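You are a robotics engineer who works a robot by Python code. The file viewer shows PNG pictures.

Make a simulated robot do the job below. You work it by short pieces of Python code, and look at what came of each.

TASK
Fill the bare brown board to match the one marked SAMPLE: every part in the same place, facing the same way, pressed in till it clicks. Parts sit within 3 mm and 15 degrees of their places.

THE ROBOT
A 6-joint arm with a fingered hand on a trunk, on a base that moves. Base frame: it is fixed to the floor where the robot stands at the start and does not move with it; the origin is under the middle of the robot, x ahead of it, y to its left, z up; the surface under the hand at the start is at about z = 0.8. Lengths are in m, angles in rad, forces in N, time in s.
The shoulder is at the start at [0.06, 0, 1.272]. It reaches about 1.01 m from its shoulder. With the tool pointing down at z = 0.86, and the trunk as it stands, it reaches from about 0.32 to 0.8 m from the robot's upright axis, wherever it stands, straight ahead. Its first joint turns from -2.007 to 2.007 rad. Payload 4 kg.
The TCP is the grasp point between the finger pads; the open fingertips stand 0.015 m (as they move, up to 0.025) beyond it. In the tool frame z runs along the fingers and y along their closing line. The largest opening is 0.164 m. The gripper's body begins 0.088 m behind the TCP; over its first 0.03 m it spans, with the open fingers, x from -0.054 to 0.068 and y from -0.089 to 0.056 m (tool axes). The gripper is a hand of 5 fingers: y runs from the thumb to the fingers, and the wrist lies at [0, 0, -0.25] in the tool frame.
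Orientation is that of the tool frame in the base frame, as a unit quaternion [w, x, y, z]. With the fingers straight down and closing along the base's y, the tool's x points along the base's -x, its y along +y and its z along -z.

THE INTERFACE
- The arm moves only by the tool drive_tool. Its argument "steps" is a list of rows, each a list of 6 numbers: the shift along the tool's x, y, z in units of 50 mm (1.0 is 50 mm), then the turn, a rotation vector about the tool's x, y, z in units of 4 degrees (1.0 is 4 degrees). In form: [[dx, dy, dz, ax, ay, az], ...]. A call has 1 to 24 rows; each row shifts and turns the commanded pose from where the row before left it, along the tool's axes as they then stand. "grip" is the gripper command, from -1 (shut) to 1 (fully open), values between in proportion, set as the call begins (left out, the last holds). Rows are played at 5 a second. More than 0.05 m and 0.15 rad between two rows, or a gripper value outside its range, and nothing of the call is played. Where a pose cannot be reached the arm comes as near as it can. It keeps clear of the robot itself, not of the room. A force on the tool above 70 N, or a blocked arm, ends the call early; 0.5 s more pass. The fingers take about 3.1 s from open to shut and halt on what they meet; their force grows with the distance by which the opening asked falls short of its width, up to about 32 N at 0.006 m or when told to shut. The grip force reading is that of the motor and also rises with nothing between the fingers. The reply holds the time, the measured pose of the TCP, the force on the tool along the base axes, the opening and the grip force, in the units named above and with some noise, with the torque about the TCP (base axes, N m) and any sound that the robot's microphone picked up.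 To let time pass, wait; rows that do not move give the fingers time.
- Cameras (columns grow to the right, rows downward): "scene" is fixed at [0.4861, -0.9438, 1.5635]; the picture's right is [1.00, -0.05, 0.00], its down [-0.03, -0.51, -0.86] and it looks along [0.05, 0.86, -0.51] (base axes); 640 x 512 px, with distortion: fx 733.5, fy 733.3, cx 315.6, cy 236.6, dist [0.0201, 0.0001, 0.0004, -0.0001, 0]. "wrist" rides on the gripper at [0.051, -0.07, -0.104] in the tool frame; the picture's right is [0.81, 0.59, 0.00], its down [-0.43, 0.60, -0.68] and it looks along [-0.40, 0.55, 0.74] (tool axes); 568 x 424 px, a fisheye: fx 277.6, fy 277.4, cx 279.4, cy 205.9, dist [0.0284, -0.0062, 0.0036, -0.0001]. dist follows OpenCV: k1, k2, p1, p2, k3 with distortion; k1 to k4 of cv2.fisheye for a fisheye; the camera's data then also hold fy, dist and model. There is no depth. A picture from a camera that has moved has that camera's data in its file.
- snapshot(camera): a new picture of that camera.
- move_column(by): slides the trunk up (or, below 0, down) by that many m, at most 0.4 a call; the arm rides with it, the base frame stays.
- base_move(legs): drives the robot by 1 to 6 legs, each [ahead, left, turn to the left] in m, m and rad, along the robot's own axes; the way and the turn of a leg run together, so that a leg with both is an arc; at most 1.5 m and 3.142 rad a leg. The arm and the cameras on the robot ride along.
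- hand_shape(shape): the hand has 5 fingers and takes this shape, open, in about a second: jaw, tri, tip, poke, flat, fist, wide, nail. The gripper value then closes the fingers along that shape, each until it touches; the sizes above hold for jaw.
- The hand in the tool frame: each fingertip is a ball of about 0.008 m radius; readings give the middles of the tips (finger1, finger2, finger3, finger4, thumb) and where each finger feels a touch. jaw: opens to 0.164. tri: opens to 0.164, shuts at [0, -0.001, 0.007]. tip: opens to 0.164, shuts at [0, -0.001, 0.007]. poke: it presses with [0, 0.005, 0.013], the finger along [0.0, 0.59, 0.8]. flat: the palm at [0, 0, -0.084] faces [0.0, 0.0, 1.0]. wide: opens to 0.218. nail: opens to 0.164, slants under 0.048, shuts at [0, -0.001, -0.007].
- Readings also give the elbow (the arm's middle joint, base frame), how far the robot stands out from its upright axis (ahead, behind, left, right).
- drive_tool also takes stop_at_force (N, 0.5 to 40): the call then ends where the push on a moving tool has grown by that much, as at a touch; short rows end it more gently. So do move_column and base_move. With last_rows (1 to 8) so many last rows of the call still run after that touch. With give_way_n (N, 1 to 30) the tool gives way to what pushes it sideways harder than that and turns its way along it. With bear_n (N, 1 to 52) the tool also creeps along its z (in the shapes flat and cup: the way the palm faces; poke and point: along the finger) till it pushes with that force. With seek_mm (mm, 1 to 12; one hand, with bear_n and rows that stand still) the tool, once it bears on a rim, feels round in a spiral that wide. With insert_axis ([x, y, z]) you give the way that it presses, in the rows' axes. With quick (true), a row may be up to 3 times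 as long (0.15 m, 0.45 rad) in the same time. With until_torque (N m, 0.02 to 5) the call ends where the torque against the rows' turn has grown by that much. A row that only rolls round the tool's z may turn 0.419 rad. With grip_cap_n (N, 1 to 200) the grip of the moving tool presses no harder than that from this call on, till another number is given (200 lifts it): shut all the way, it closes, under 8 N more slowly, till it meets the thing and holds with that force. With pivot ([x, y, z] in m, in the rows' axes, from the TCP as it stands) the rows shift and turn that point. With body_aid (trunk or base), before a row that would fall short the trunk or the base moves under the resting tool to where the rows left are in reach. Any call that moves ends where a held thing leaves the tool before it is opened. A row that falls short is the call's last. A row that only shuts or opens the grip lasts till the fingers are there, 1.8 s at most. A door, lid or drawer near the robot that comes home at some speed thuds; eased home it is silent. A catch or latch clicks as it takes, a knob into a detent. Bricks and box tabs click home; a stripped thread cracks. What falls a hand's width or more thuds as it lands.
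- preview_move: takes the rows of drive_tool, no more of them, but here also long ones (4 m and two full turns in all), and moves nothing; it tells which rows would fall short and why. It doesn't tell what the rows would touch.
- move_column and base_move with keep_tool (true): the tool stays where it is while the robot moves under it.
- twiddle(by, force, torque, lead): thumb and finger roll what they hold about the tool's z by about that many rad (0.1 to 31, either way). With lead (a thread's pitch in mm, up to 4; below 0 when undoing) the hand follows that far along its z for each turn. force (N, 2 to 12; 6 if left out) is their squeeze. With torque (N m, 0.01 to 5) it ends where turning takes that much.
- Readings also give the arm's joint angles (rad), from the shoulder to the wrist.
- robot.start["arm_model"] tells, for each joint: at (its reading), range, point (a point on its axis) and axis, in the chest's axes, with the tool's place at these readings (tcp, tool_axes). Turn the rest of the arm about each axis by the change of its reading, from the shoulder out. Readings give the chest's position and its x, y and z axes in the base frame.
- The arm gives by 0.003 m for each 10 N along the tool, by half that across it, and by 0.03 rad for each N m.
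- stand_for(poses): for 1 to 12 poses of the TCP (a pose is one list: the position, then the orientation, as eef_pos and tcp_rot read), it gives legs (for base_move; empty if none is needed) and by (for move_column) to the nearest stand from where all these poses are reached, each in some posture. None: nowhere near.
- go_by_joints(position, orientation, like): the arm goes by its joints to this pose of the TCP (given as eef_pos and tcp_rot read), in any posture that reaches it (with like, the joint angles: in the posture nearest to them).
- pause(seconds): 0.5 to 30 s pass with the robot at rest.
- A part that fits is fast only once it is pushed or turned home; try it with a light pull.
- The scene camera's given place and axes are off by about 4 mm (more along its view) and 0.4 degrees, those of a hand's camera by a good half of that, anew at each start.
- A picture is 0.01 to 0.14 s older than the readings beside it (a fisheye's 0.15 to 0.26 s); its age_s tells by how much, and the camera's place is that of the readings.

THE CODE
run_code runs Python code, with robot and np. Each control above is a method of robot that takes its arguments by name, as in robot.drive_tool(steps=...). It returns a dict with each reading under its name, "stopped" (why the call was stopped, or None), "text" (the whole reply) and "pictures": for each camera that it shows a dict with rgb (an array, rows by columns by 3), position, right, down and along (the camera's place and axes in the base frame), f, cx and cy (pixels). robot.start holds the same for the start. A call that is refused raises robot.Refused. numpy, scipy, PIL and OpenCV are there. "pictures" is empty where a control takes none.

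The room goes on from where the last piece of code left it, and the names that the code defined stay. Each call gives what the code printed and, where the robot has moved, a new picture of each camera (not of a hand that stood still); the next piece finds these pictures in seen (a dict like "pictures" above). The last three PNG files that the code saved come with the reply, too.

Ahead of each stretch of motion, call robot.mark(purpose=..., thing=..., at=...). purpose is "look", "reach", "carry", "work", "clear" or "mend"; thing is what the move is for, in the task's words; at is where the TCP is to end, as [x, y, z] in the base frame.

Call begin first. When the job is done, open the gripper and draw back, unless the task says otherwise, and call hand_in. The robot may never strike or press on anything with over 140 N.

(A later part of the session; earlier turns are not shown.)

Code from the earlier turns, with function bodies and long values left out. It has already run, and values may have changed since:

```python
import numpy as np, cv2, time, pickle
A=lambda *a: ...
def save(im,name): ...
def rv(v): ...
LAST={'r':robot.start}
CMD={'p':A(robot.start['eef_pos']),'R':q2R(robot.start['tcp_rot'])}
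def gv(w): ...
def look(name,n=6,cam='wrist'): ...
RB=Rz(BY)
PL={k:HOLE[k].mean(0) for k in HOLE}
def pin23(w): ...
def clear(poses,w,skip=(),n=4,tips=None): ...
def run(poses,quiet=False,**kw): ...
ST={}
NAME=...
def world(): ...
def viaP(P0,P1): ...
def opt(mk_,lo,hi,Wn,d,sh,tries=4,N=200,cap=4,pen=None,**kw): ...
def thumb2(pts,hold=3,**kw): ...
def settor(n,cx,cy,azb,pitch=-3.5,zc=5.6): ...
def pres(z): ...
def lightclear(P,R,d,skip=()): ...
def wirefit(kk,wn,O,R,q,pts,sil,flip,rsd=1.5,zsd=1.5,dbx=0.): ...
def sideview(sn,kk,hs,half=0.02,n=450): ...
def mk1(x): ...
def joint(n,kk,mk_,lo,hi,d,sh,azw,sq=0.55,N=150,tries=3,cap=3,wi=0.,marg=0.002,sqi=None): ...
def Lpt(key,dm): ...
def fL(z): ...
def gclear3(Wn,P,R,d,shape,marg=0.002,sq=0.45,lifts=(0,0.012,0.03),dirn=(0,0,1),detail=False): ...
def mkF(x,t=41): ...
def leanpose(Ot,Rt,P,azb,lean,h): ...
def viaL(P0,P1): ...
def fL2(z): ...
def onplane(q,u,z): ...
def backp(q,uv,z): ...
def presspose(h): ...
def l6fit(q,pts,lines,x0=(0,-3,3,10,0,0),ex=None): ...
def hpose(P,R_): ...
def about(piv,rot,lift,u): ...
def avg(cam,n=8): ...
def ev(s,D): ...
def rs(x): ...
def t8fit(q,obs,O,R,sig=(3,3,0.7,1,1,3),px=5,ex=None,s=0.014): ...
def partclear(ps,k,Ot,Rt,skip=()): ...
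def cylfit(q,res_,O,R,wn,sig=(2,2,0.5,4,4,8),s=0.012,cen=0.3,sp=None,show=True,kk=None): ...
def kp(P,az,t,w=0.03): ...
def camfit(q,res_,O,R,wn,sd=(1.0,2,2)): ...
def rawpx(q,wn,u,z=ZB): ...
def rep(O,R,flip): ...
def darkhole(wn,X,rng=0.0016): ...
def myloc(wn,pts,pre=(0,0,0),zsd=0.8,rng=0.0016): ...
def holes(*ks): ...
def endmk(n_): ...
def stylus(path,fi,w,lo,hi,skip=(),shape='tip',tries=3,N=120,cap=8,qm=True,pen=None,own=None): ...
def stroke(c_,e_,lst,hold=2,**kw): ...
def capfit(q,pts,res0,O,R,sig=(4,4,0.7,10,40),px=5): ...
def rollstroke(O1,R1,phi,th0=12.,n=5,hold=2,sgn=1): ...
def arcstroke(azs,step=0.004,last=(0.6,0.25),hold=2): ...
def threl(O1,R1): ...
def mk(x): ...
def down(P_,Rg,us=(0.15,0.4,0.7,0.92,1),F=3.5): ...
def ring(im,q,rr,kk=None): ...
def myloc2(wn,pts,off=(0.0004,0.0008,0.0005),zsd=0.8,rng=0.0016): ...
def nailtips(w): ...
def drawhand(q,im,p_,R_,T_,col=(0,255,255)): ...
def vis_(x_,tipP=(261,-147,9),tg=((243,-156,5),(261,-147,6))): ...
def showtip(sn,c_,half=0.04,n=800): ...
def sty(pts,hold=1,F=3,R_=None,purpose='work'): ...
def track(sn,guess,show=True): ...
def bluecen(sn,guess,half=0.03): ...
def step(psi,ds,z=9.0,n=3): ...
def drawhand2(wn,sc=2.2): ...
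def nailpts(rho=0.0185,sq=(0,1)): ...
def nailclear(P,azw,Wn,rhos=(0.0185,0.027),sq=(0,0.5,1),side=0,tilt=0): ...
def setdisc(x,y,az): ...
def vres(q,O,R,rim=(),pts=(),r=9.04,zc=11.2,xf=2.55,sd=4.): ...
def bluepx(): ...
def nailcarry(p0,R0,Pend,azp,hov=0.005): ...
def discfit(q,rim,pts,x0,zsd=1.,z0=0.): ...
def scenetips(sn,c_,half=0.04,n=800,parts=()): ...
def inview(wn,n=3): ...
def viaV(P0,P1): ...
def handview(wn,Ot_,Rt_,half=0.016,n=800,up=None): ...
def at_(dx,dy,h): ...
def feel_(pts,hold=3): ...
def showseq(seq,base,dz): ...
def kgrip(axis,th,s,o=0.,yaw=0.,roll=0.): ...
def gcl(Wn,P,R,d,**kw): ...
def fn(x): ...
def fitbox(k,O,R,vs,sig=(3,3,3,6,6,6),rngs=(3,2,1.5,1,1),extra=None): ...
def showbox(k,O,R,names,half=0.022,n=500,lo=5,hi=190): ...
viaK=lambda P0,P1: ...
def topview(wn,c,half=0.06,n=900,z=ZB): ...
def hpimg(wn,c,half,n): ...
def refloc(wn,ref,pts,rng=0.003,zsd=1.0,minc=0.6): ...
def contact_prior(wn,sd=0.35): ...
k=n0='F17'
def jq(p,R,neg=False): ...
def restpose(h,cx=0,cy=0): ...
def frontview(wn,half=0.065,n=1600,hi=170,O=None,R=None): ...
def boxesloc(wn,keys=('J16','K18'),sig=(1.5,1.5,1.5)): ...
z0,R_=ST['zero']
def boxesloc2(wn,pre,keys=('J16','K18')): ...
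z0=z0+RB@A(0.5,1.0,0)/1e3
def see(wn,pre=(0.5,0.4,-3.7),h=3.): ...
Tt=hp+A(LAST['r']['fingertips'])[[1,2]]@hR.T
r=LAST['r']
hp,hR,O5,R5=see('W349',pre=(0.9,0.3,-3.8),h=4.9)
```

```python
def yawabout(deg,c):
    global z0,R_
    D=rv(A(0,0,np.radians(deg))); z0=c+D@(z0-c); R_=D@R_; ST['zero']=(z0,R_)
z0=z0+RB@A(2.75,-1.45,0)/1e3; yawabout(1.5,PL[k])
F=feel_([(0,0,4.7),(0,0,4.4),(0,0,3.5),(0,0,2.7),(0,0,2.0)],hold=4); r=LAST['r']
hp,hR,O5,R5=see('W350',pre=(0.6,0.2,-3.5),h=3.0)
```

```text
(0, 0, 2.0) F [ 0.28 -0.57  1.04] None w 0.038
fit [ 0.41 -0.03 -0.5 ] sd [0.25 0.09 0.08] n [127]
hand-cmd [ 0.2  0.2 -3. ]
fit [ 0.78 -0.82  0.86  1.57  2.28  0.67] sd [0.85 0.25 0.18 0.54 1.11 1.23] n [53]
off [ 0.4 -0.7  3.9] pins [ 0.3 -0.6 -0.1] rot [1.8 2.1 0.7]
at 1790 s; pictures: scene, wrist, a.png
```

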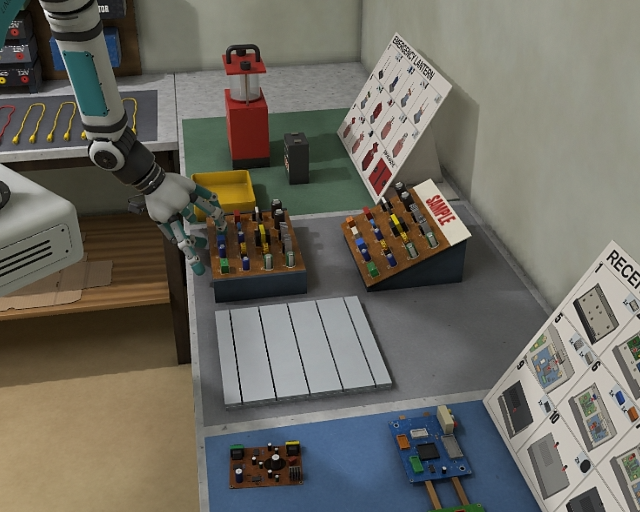

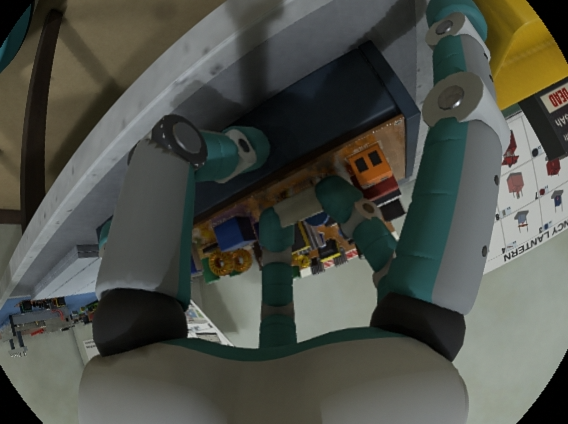

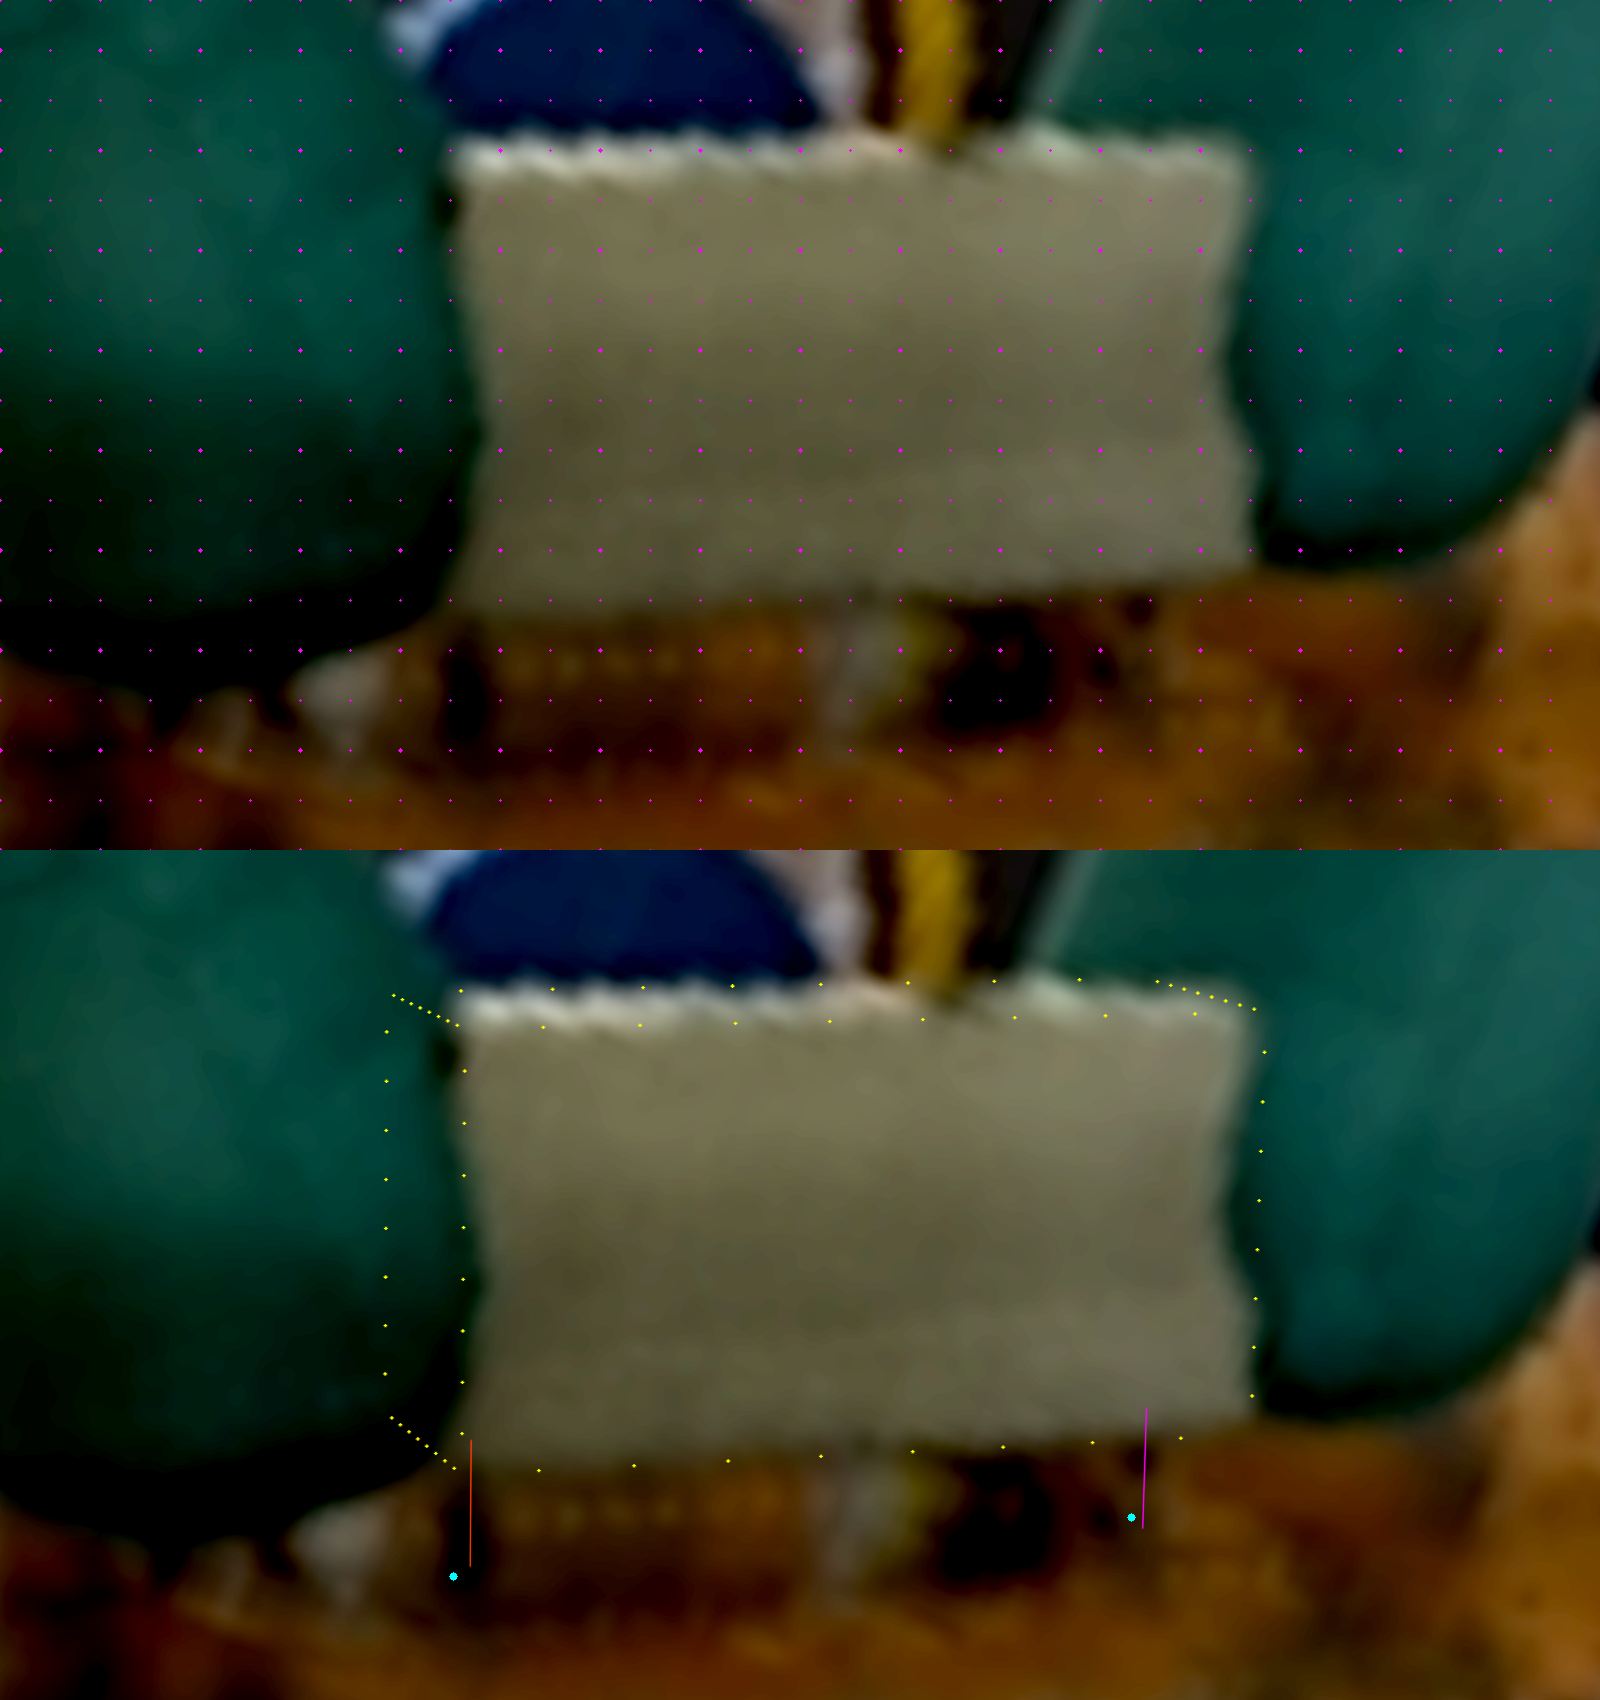

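```python
z0=z0+RB@A(0,0.35,0)/1e3; yawabout(1.8,holes('F17')[0])
F=feel_([(0,0,2.2),(0,0,2.0),(0,0,1.8)],hold=4); r=LAST['r']
hp,hR,O5,R5=see('W351',pre=(0.3,0.2,-3.4),h=3.0)
```

```text
(0, 0, 1.8) F [ 0.29 -0.3   0.48] None w 0.038
fit [-0.92 -0.06  0.1 ] sd [0.24 0.07 0.08] n [128]
hand-cmd [ 1.2  0.3 -3.5]
fit [ 1.14 -0.02  0.55  2.3   2.88  1.36] sd [0.87 0.25 0.18 0.6  1.27 1.31] n [51]
off [0.8 0.1 3.6] pins [ 0.6  0.3 -0.4] rot [2.6 2.6 1.4]
at 1792 s; pictures: scene, wrist, a.png
```

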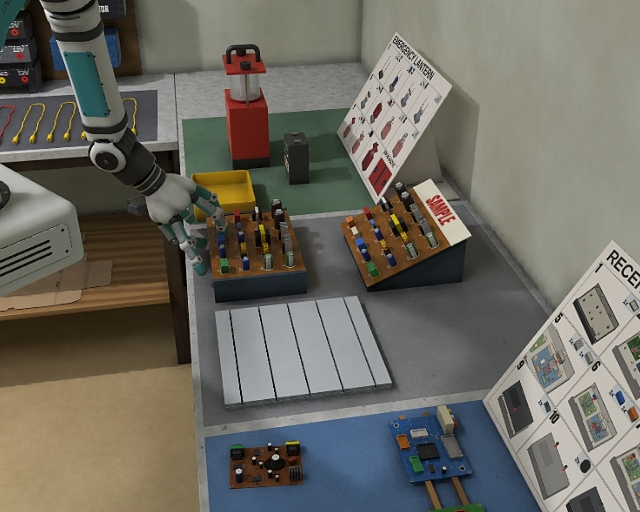

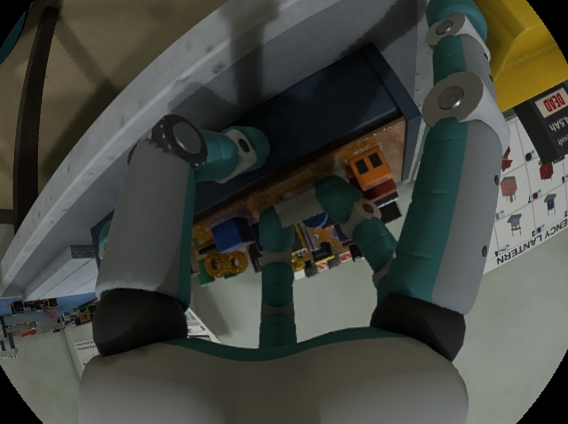

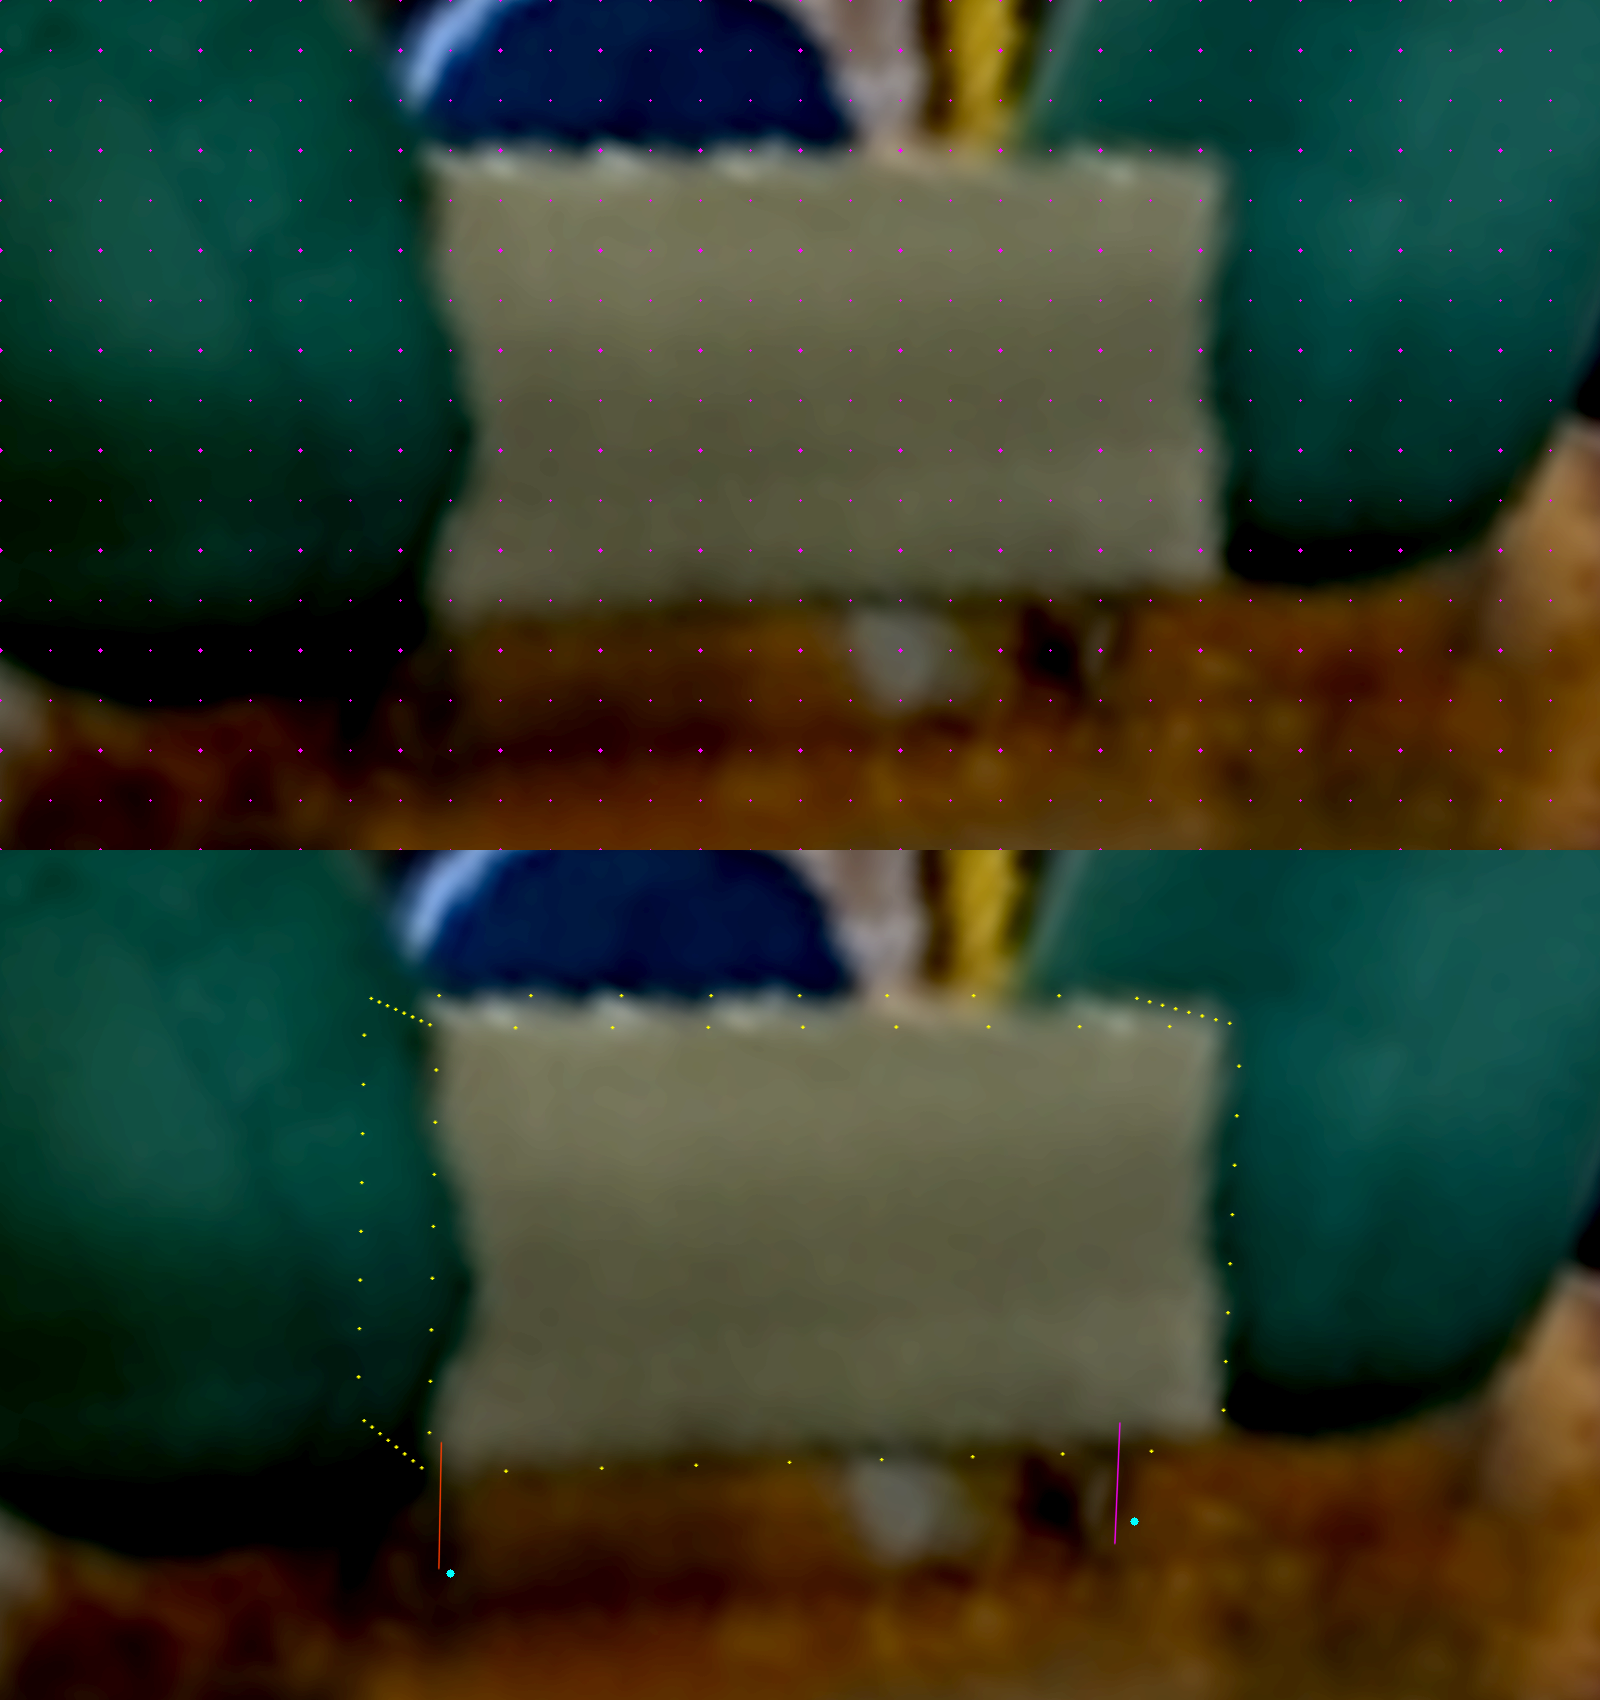

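```python
F=feel_([(-0.5,0,1.9),(-1.0,0,1.8),(-1.3,0,1.7)],hold=4); r=LAST['r']
hp,hR,O5,R5=see('W352',pre=(0.6,0.2,-3.5),h=3.0)
```

```text
(-1.3, 0, 1.7) F [ 0.38 -0.51  0.31] None w 0.038
fit [ 0.03 -0.09 -0.31] sd [0.24 0.08 0.08] n [125]
hand-cmd [ 0.6  0.3 -3.2]
fit [ 0.28 -0.19  0.58  2.89 -0.15  0.5 ] sd [0.83 0.24 0.18 0.6  1.08 1.37] n [51]
off [0.3 0.1 3.6] pins [ 0.3  0.3 -0.4] rot [ 2.9 -0.5  0.5]
at 1793 s; pictures: scene, wrist, a.png
```

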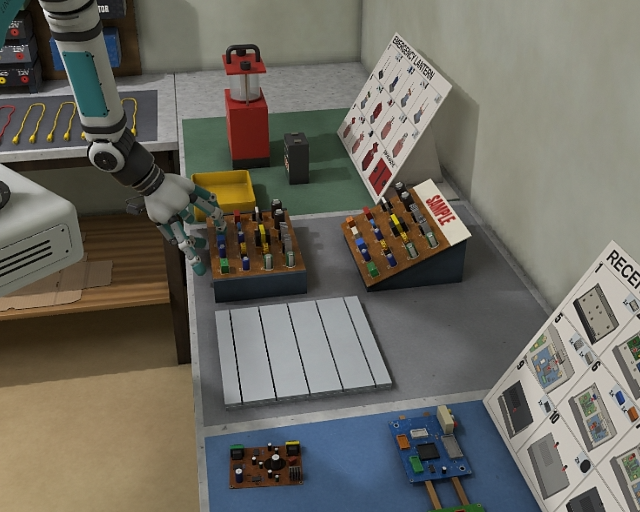

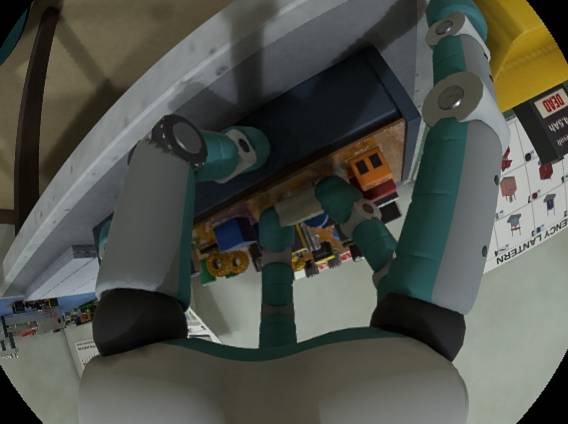

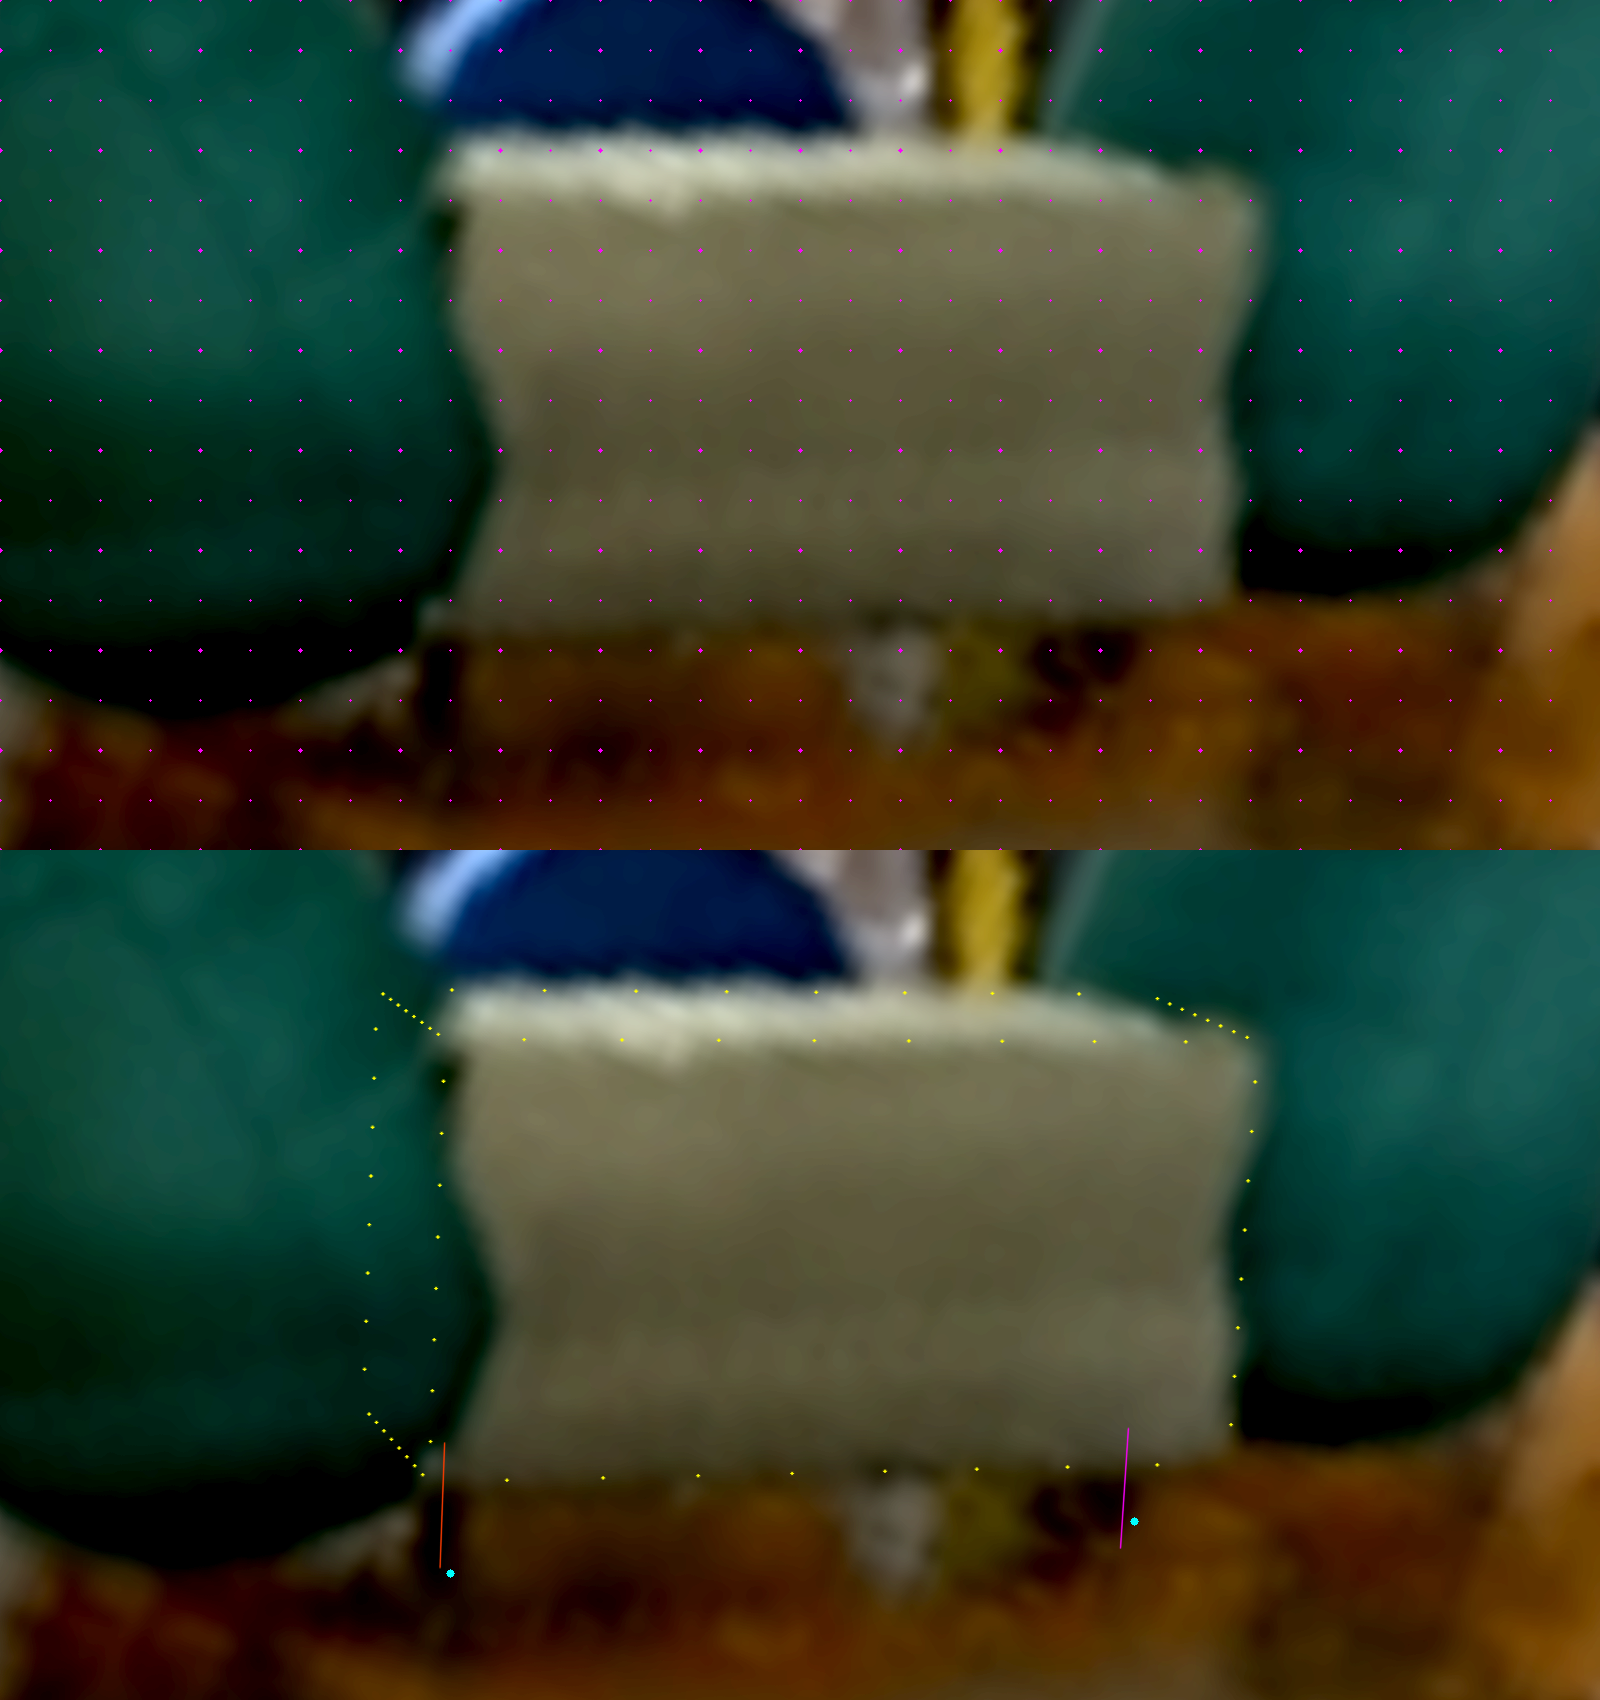

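```python
F=feel_([(-1.3,-0.4,1.7),(-1.1,-0.65,1.7),(-0.85,-0.7,1.6),(-0.6,-0.7,1.5)],hold=6); r=LAST['r']; print(r.get('touch'),np.round(A(r['fingertips'])[[1,2,4]]*1e3,1).tolist())
hp,hR,O5,R5=see('W353',pre=(0.6,0.2,-3.4),h=3.0)
```

```text
(-0.6, -0.7, 1.5) F [0.07 0.34 0.26] None w 0.038
[None, [0.0133, 0.0217, 0.0065], [-0.0134, 0.0214, 0.006], None, None] [[16.0, 20.9, 5.9], [-16.5, 21.2, 6.3], [-0.2, -22.4, 4.0]]
fit [ 0.15  0.5  -0.35] sd [0.24 0.07 0.08] n [126]
hand-cmd [ 0.5 -0.3 -3.1]
fit [ 0.28 -0.91  0.6   1.91  1.75  0.35] sd [0.9  0.27 0.19 0.68 1.1  1.42] n [46]
off [-0.  -0.7  3.6] pins [-0.1 -0.5 -0.4] rot [2.1 1.5 0.4]
at 1795 s; pictures: scene, wrist, a.png
```

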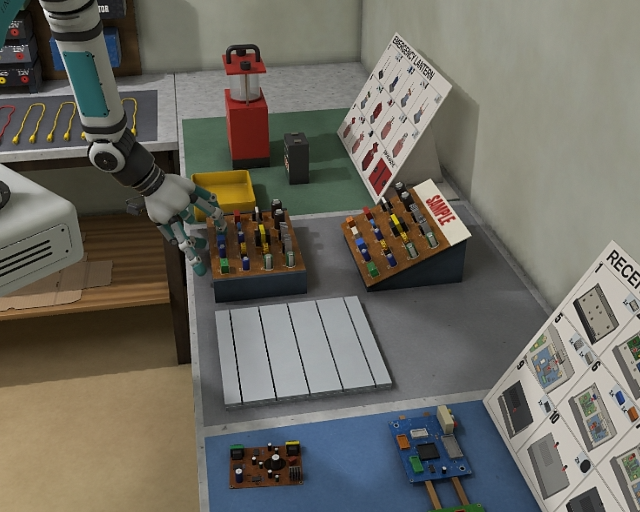

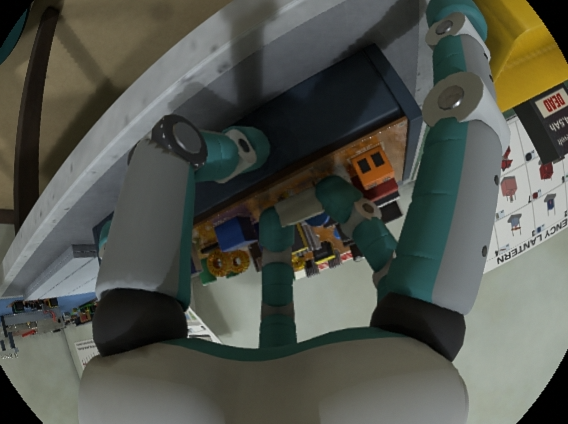

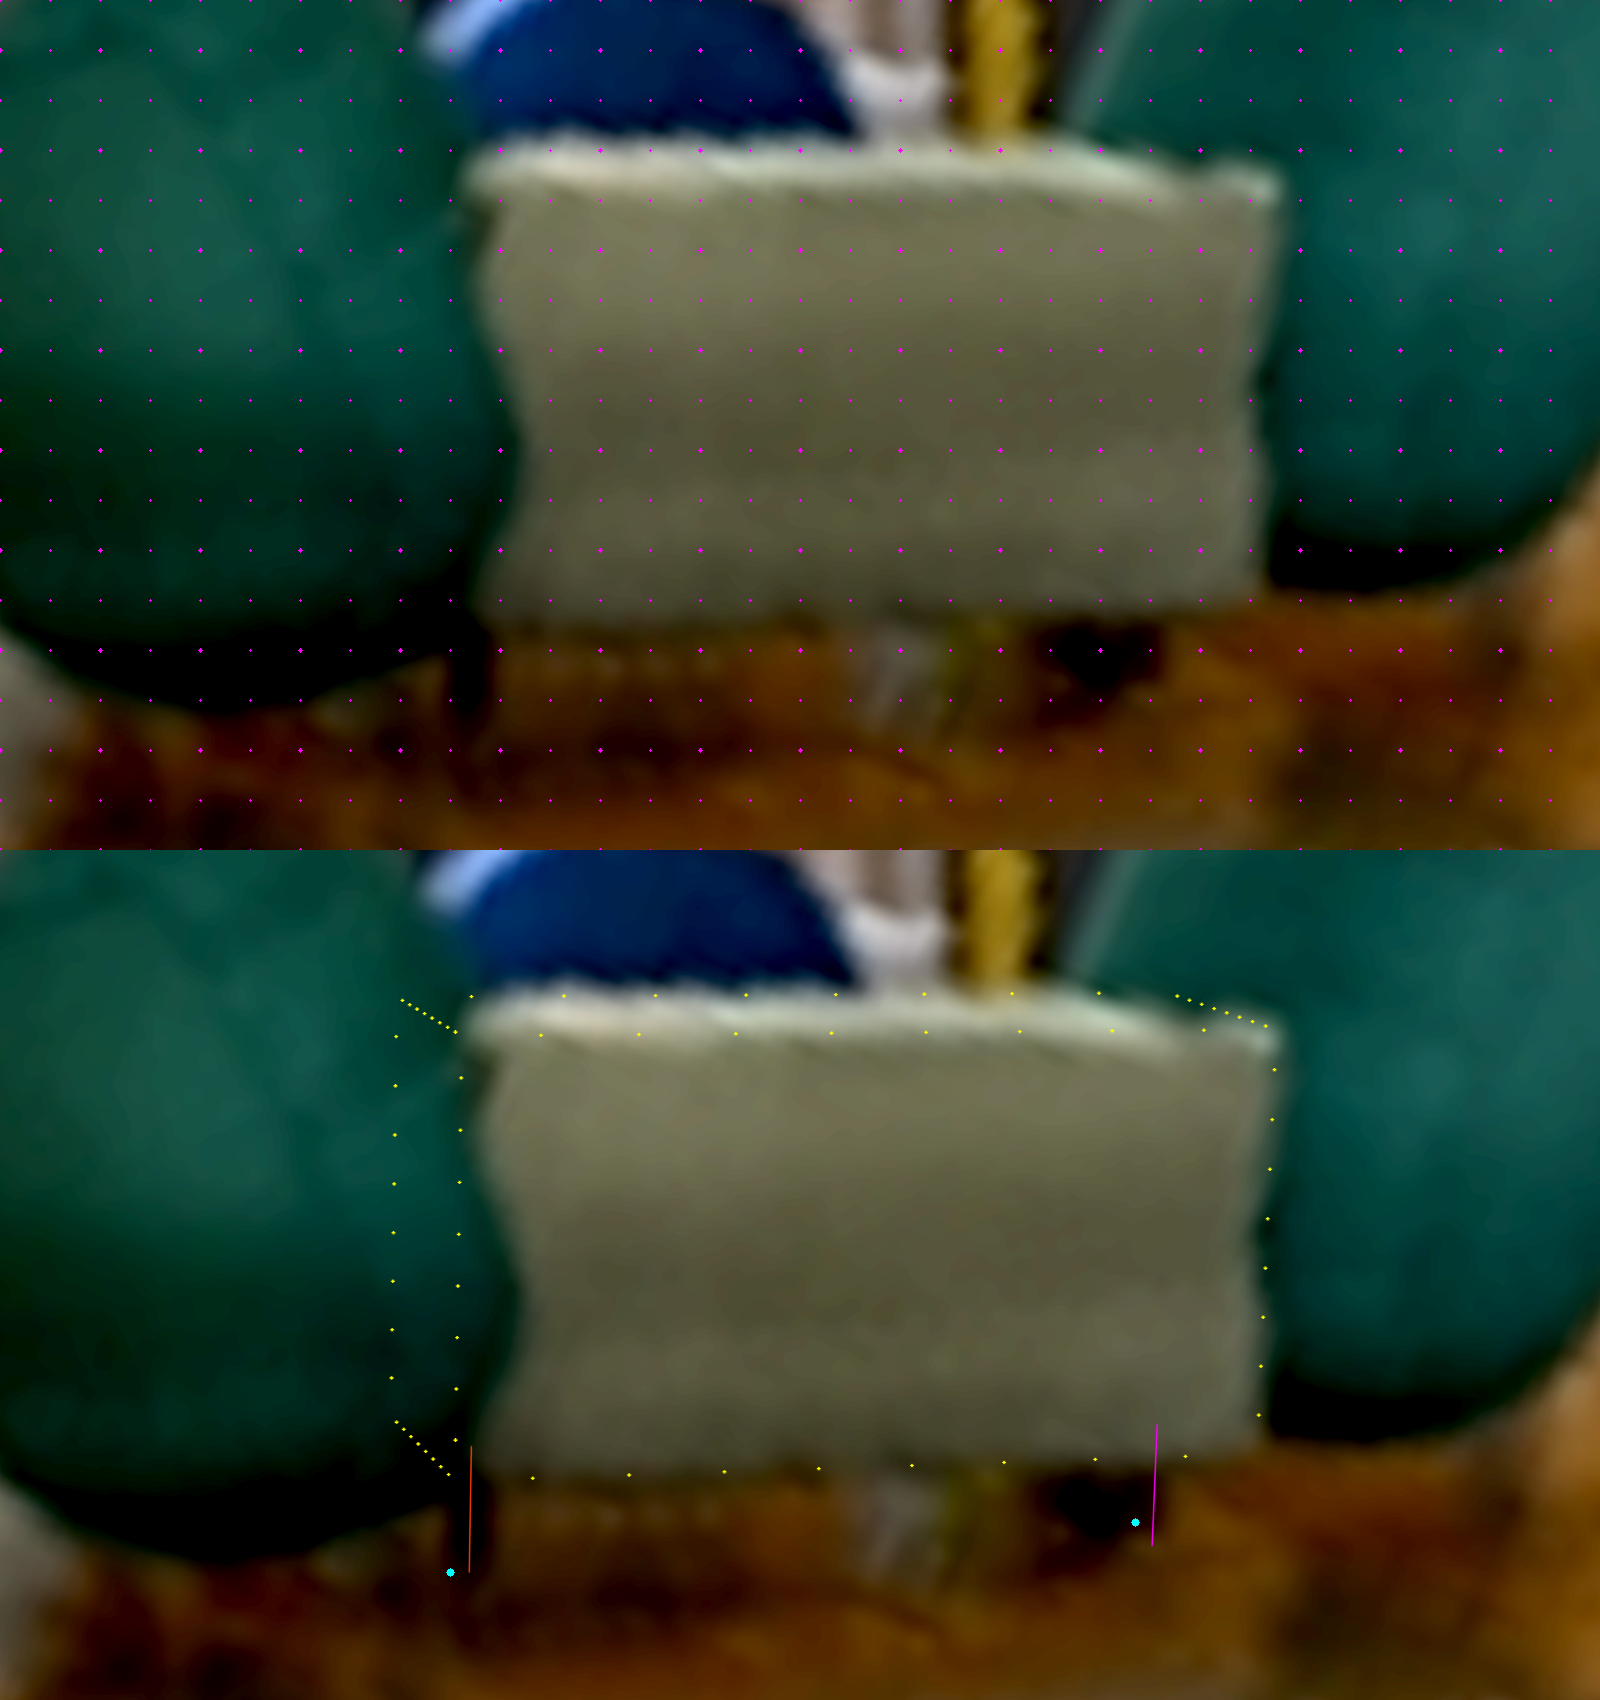

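```python
pv_=holes('F17')[0]; ps=[]
for dg,dx,dy,h in ((-0.8,-0.45,-0.4,1.2),(-1.6,-0.35,-0.3,1.0),(-2.4,-0.3,-0.3,0.9),(-3.1,-0.3,-0.3,0.8),(-3.7,-0.3,-0.3,0.7)):
    D=rv(A(0,0,np.radians(dg))); ps.append((pv_+D@(z0-pv_)+RB@A(dx,dy,0)/1e3+A(0,0,h/1e3),D@R_))
yawabout(-3.7,pv_); z0=z0+RB@A(-0.3,-0.3,0)/1e3; ST['zero']=(z0,R_)
r=run(ps+[ps[-1]]*5); print(np.round(RB.T@A(r['mean force']),2),r.get('touch'),np.round(A(r['fingertips'])[[1,2,4]]*1e3,1).tolist())
hp,hR,O5,R5=see('W354',pre=(0.6,0.1,-3.3),h=2.8)
```

```text
t 1797.5 p [0.3497 0.298  0.8455] err [-0.6 -1.3 -1.9] rot [ 0.1 -0.4 -0. ] F [-0.12, -0.44, 2.77] w 0.0382 gf 3.4   {2: [17.2, 18.2, 11.4], 3: [-12.7, 21.0, 5.3]}
[-0.17 -0.42  2.77] [None, [0.0172, 0.0182, 0.0114], [-0.0127, 0.021, 0.0053], None, None] [[16.4, 21.3, 5.9], [-16.5, 21.2, 6.3], [-0.2, -22.4, 4.0]]
fit [ 0.33  0.04 -0.3 ] sd [0.24 0.08 0.08] n [130]
hand-cmd [ 0.3  0.1 -3. ]
fit [ 0.68 -0.62  0.48  3.78  2.06  1.  ] sd [0.87 0.28 0.17 0.53 1.   1.21] n [50]
off [ 0.4 -0.2  3.3] pins [ 0.3  0.  -0.7] rot [4.  1.6 1. ]
at 1798 s; pictures: scene, wrist, a.png
```

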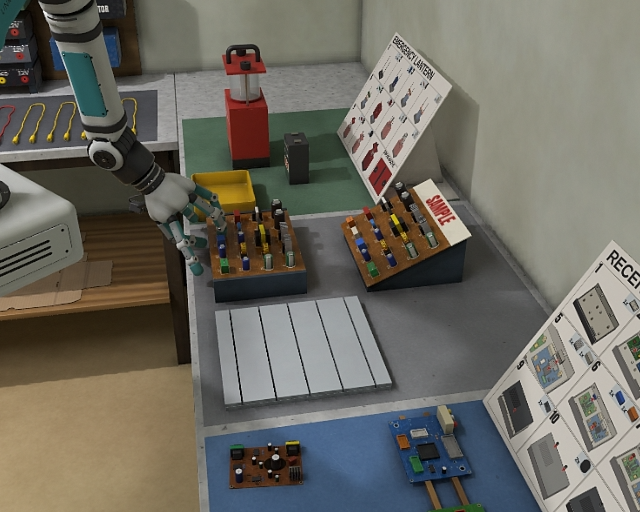

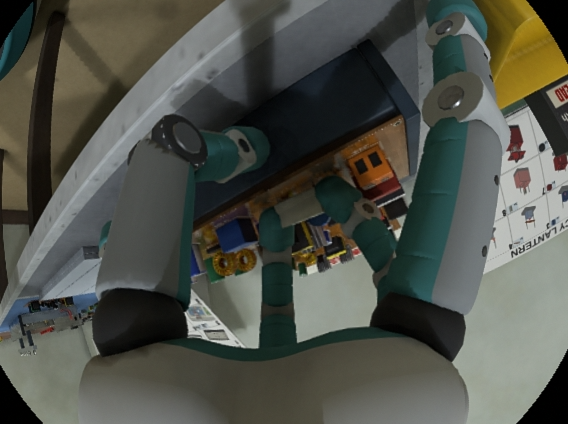

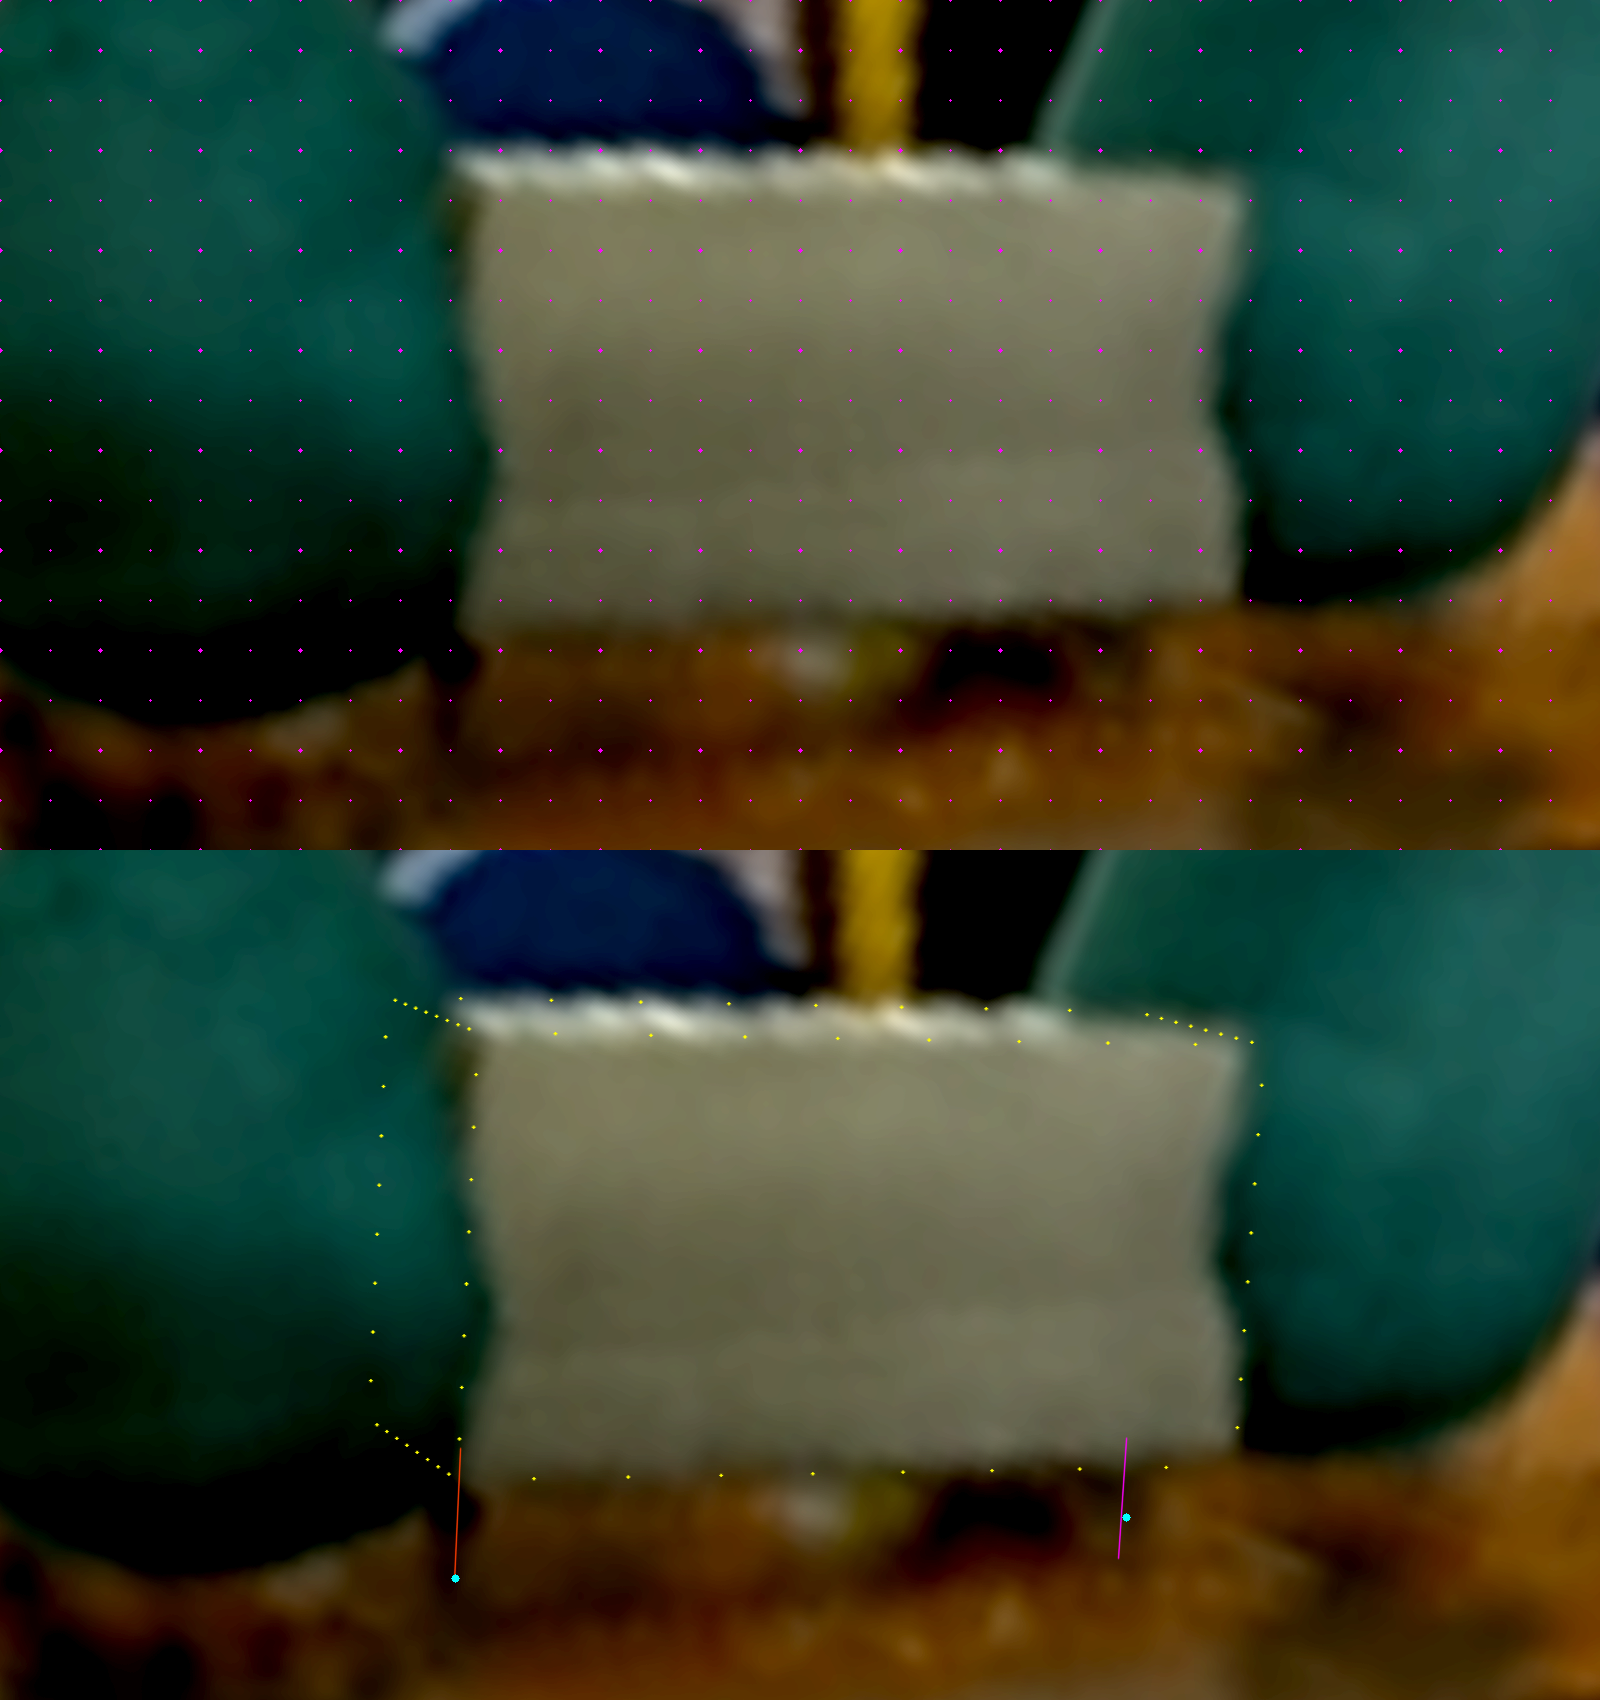

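```python
wo=0.058; Rc=CMD['R']; p0=CMD['p'].copy(); dlt=-Rc[:,1]*(pin23(wo)[1]-0.0212); print(np.round(RB.T@dlt*1e3,1))
ps=[(p0+dlt*s+A(0,0,h_/1e3),Rc) for s,h_ in ((0.2,0.1),(0.55,0.3),(0.9,0.6),(1,1.0))]
print(clear([(ps[-1][0]+RB@A(0.3,0.1,-3.3)/1e3,Rc)],wo,n=5))
robot.mark(purpose='mend',thing=NAME[k],at=list(ps[-1][0]))
r=run(ps+[ps[-1]]*3,grip=gv(wo)); print(r['stopped'],r.get('heard'),r.get('touch'),np.round(A(r['fingertips'])[[1,2,4]]*1e3,1).tolist())
look('W355',8); look('S173',5,'scene'); hp,hR=boxesloc2('W355',(0.5,0.2,-3.4))
q,im=frontview('W355',half=0.04,O=PL[k],R=RB,hi=150); save(im,'a.png')
```

```text
[-6.9 -0.1 -5.4]
[(-0.8, 'board', 'f2.n', 0), (1.3, 'bJ16', 'f2.0', 0), (3.3, 'bK18', 'f3.0', 0), (4.3, 'table', 'th.0', 0), (16.6, 'bin', 'f1.0', 0)]
t 1799.3 p [0.3426 0.2968 0.8416] err [-0.9 -1.5 -1.4] rot [-0.  -0.2 -0.1] F [0.02, -0.07, -0.02] w 0.0587 gf 0.1   
None None None [[21.3, 30.3, 5.6], [-22.4, 30.3, 5.7], [0.1, -36.8, 8.1]]
fit [-0.55  0.24 -0.32] sd [0.25 0.08 0.07] n [121]
hand-cmd [ 1.1 -0.  -3.1]
at 1799 s; pictures: scene, wrist, a.png
```

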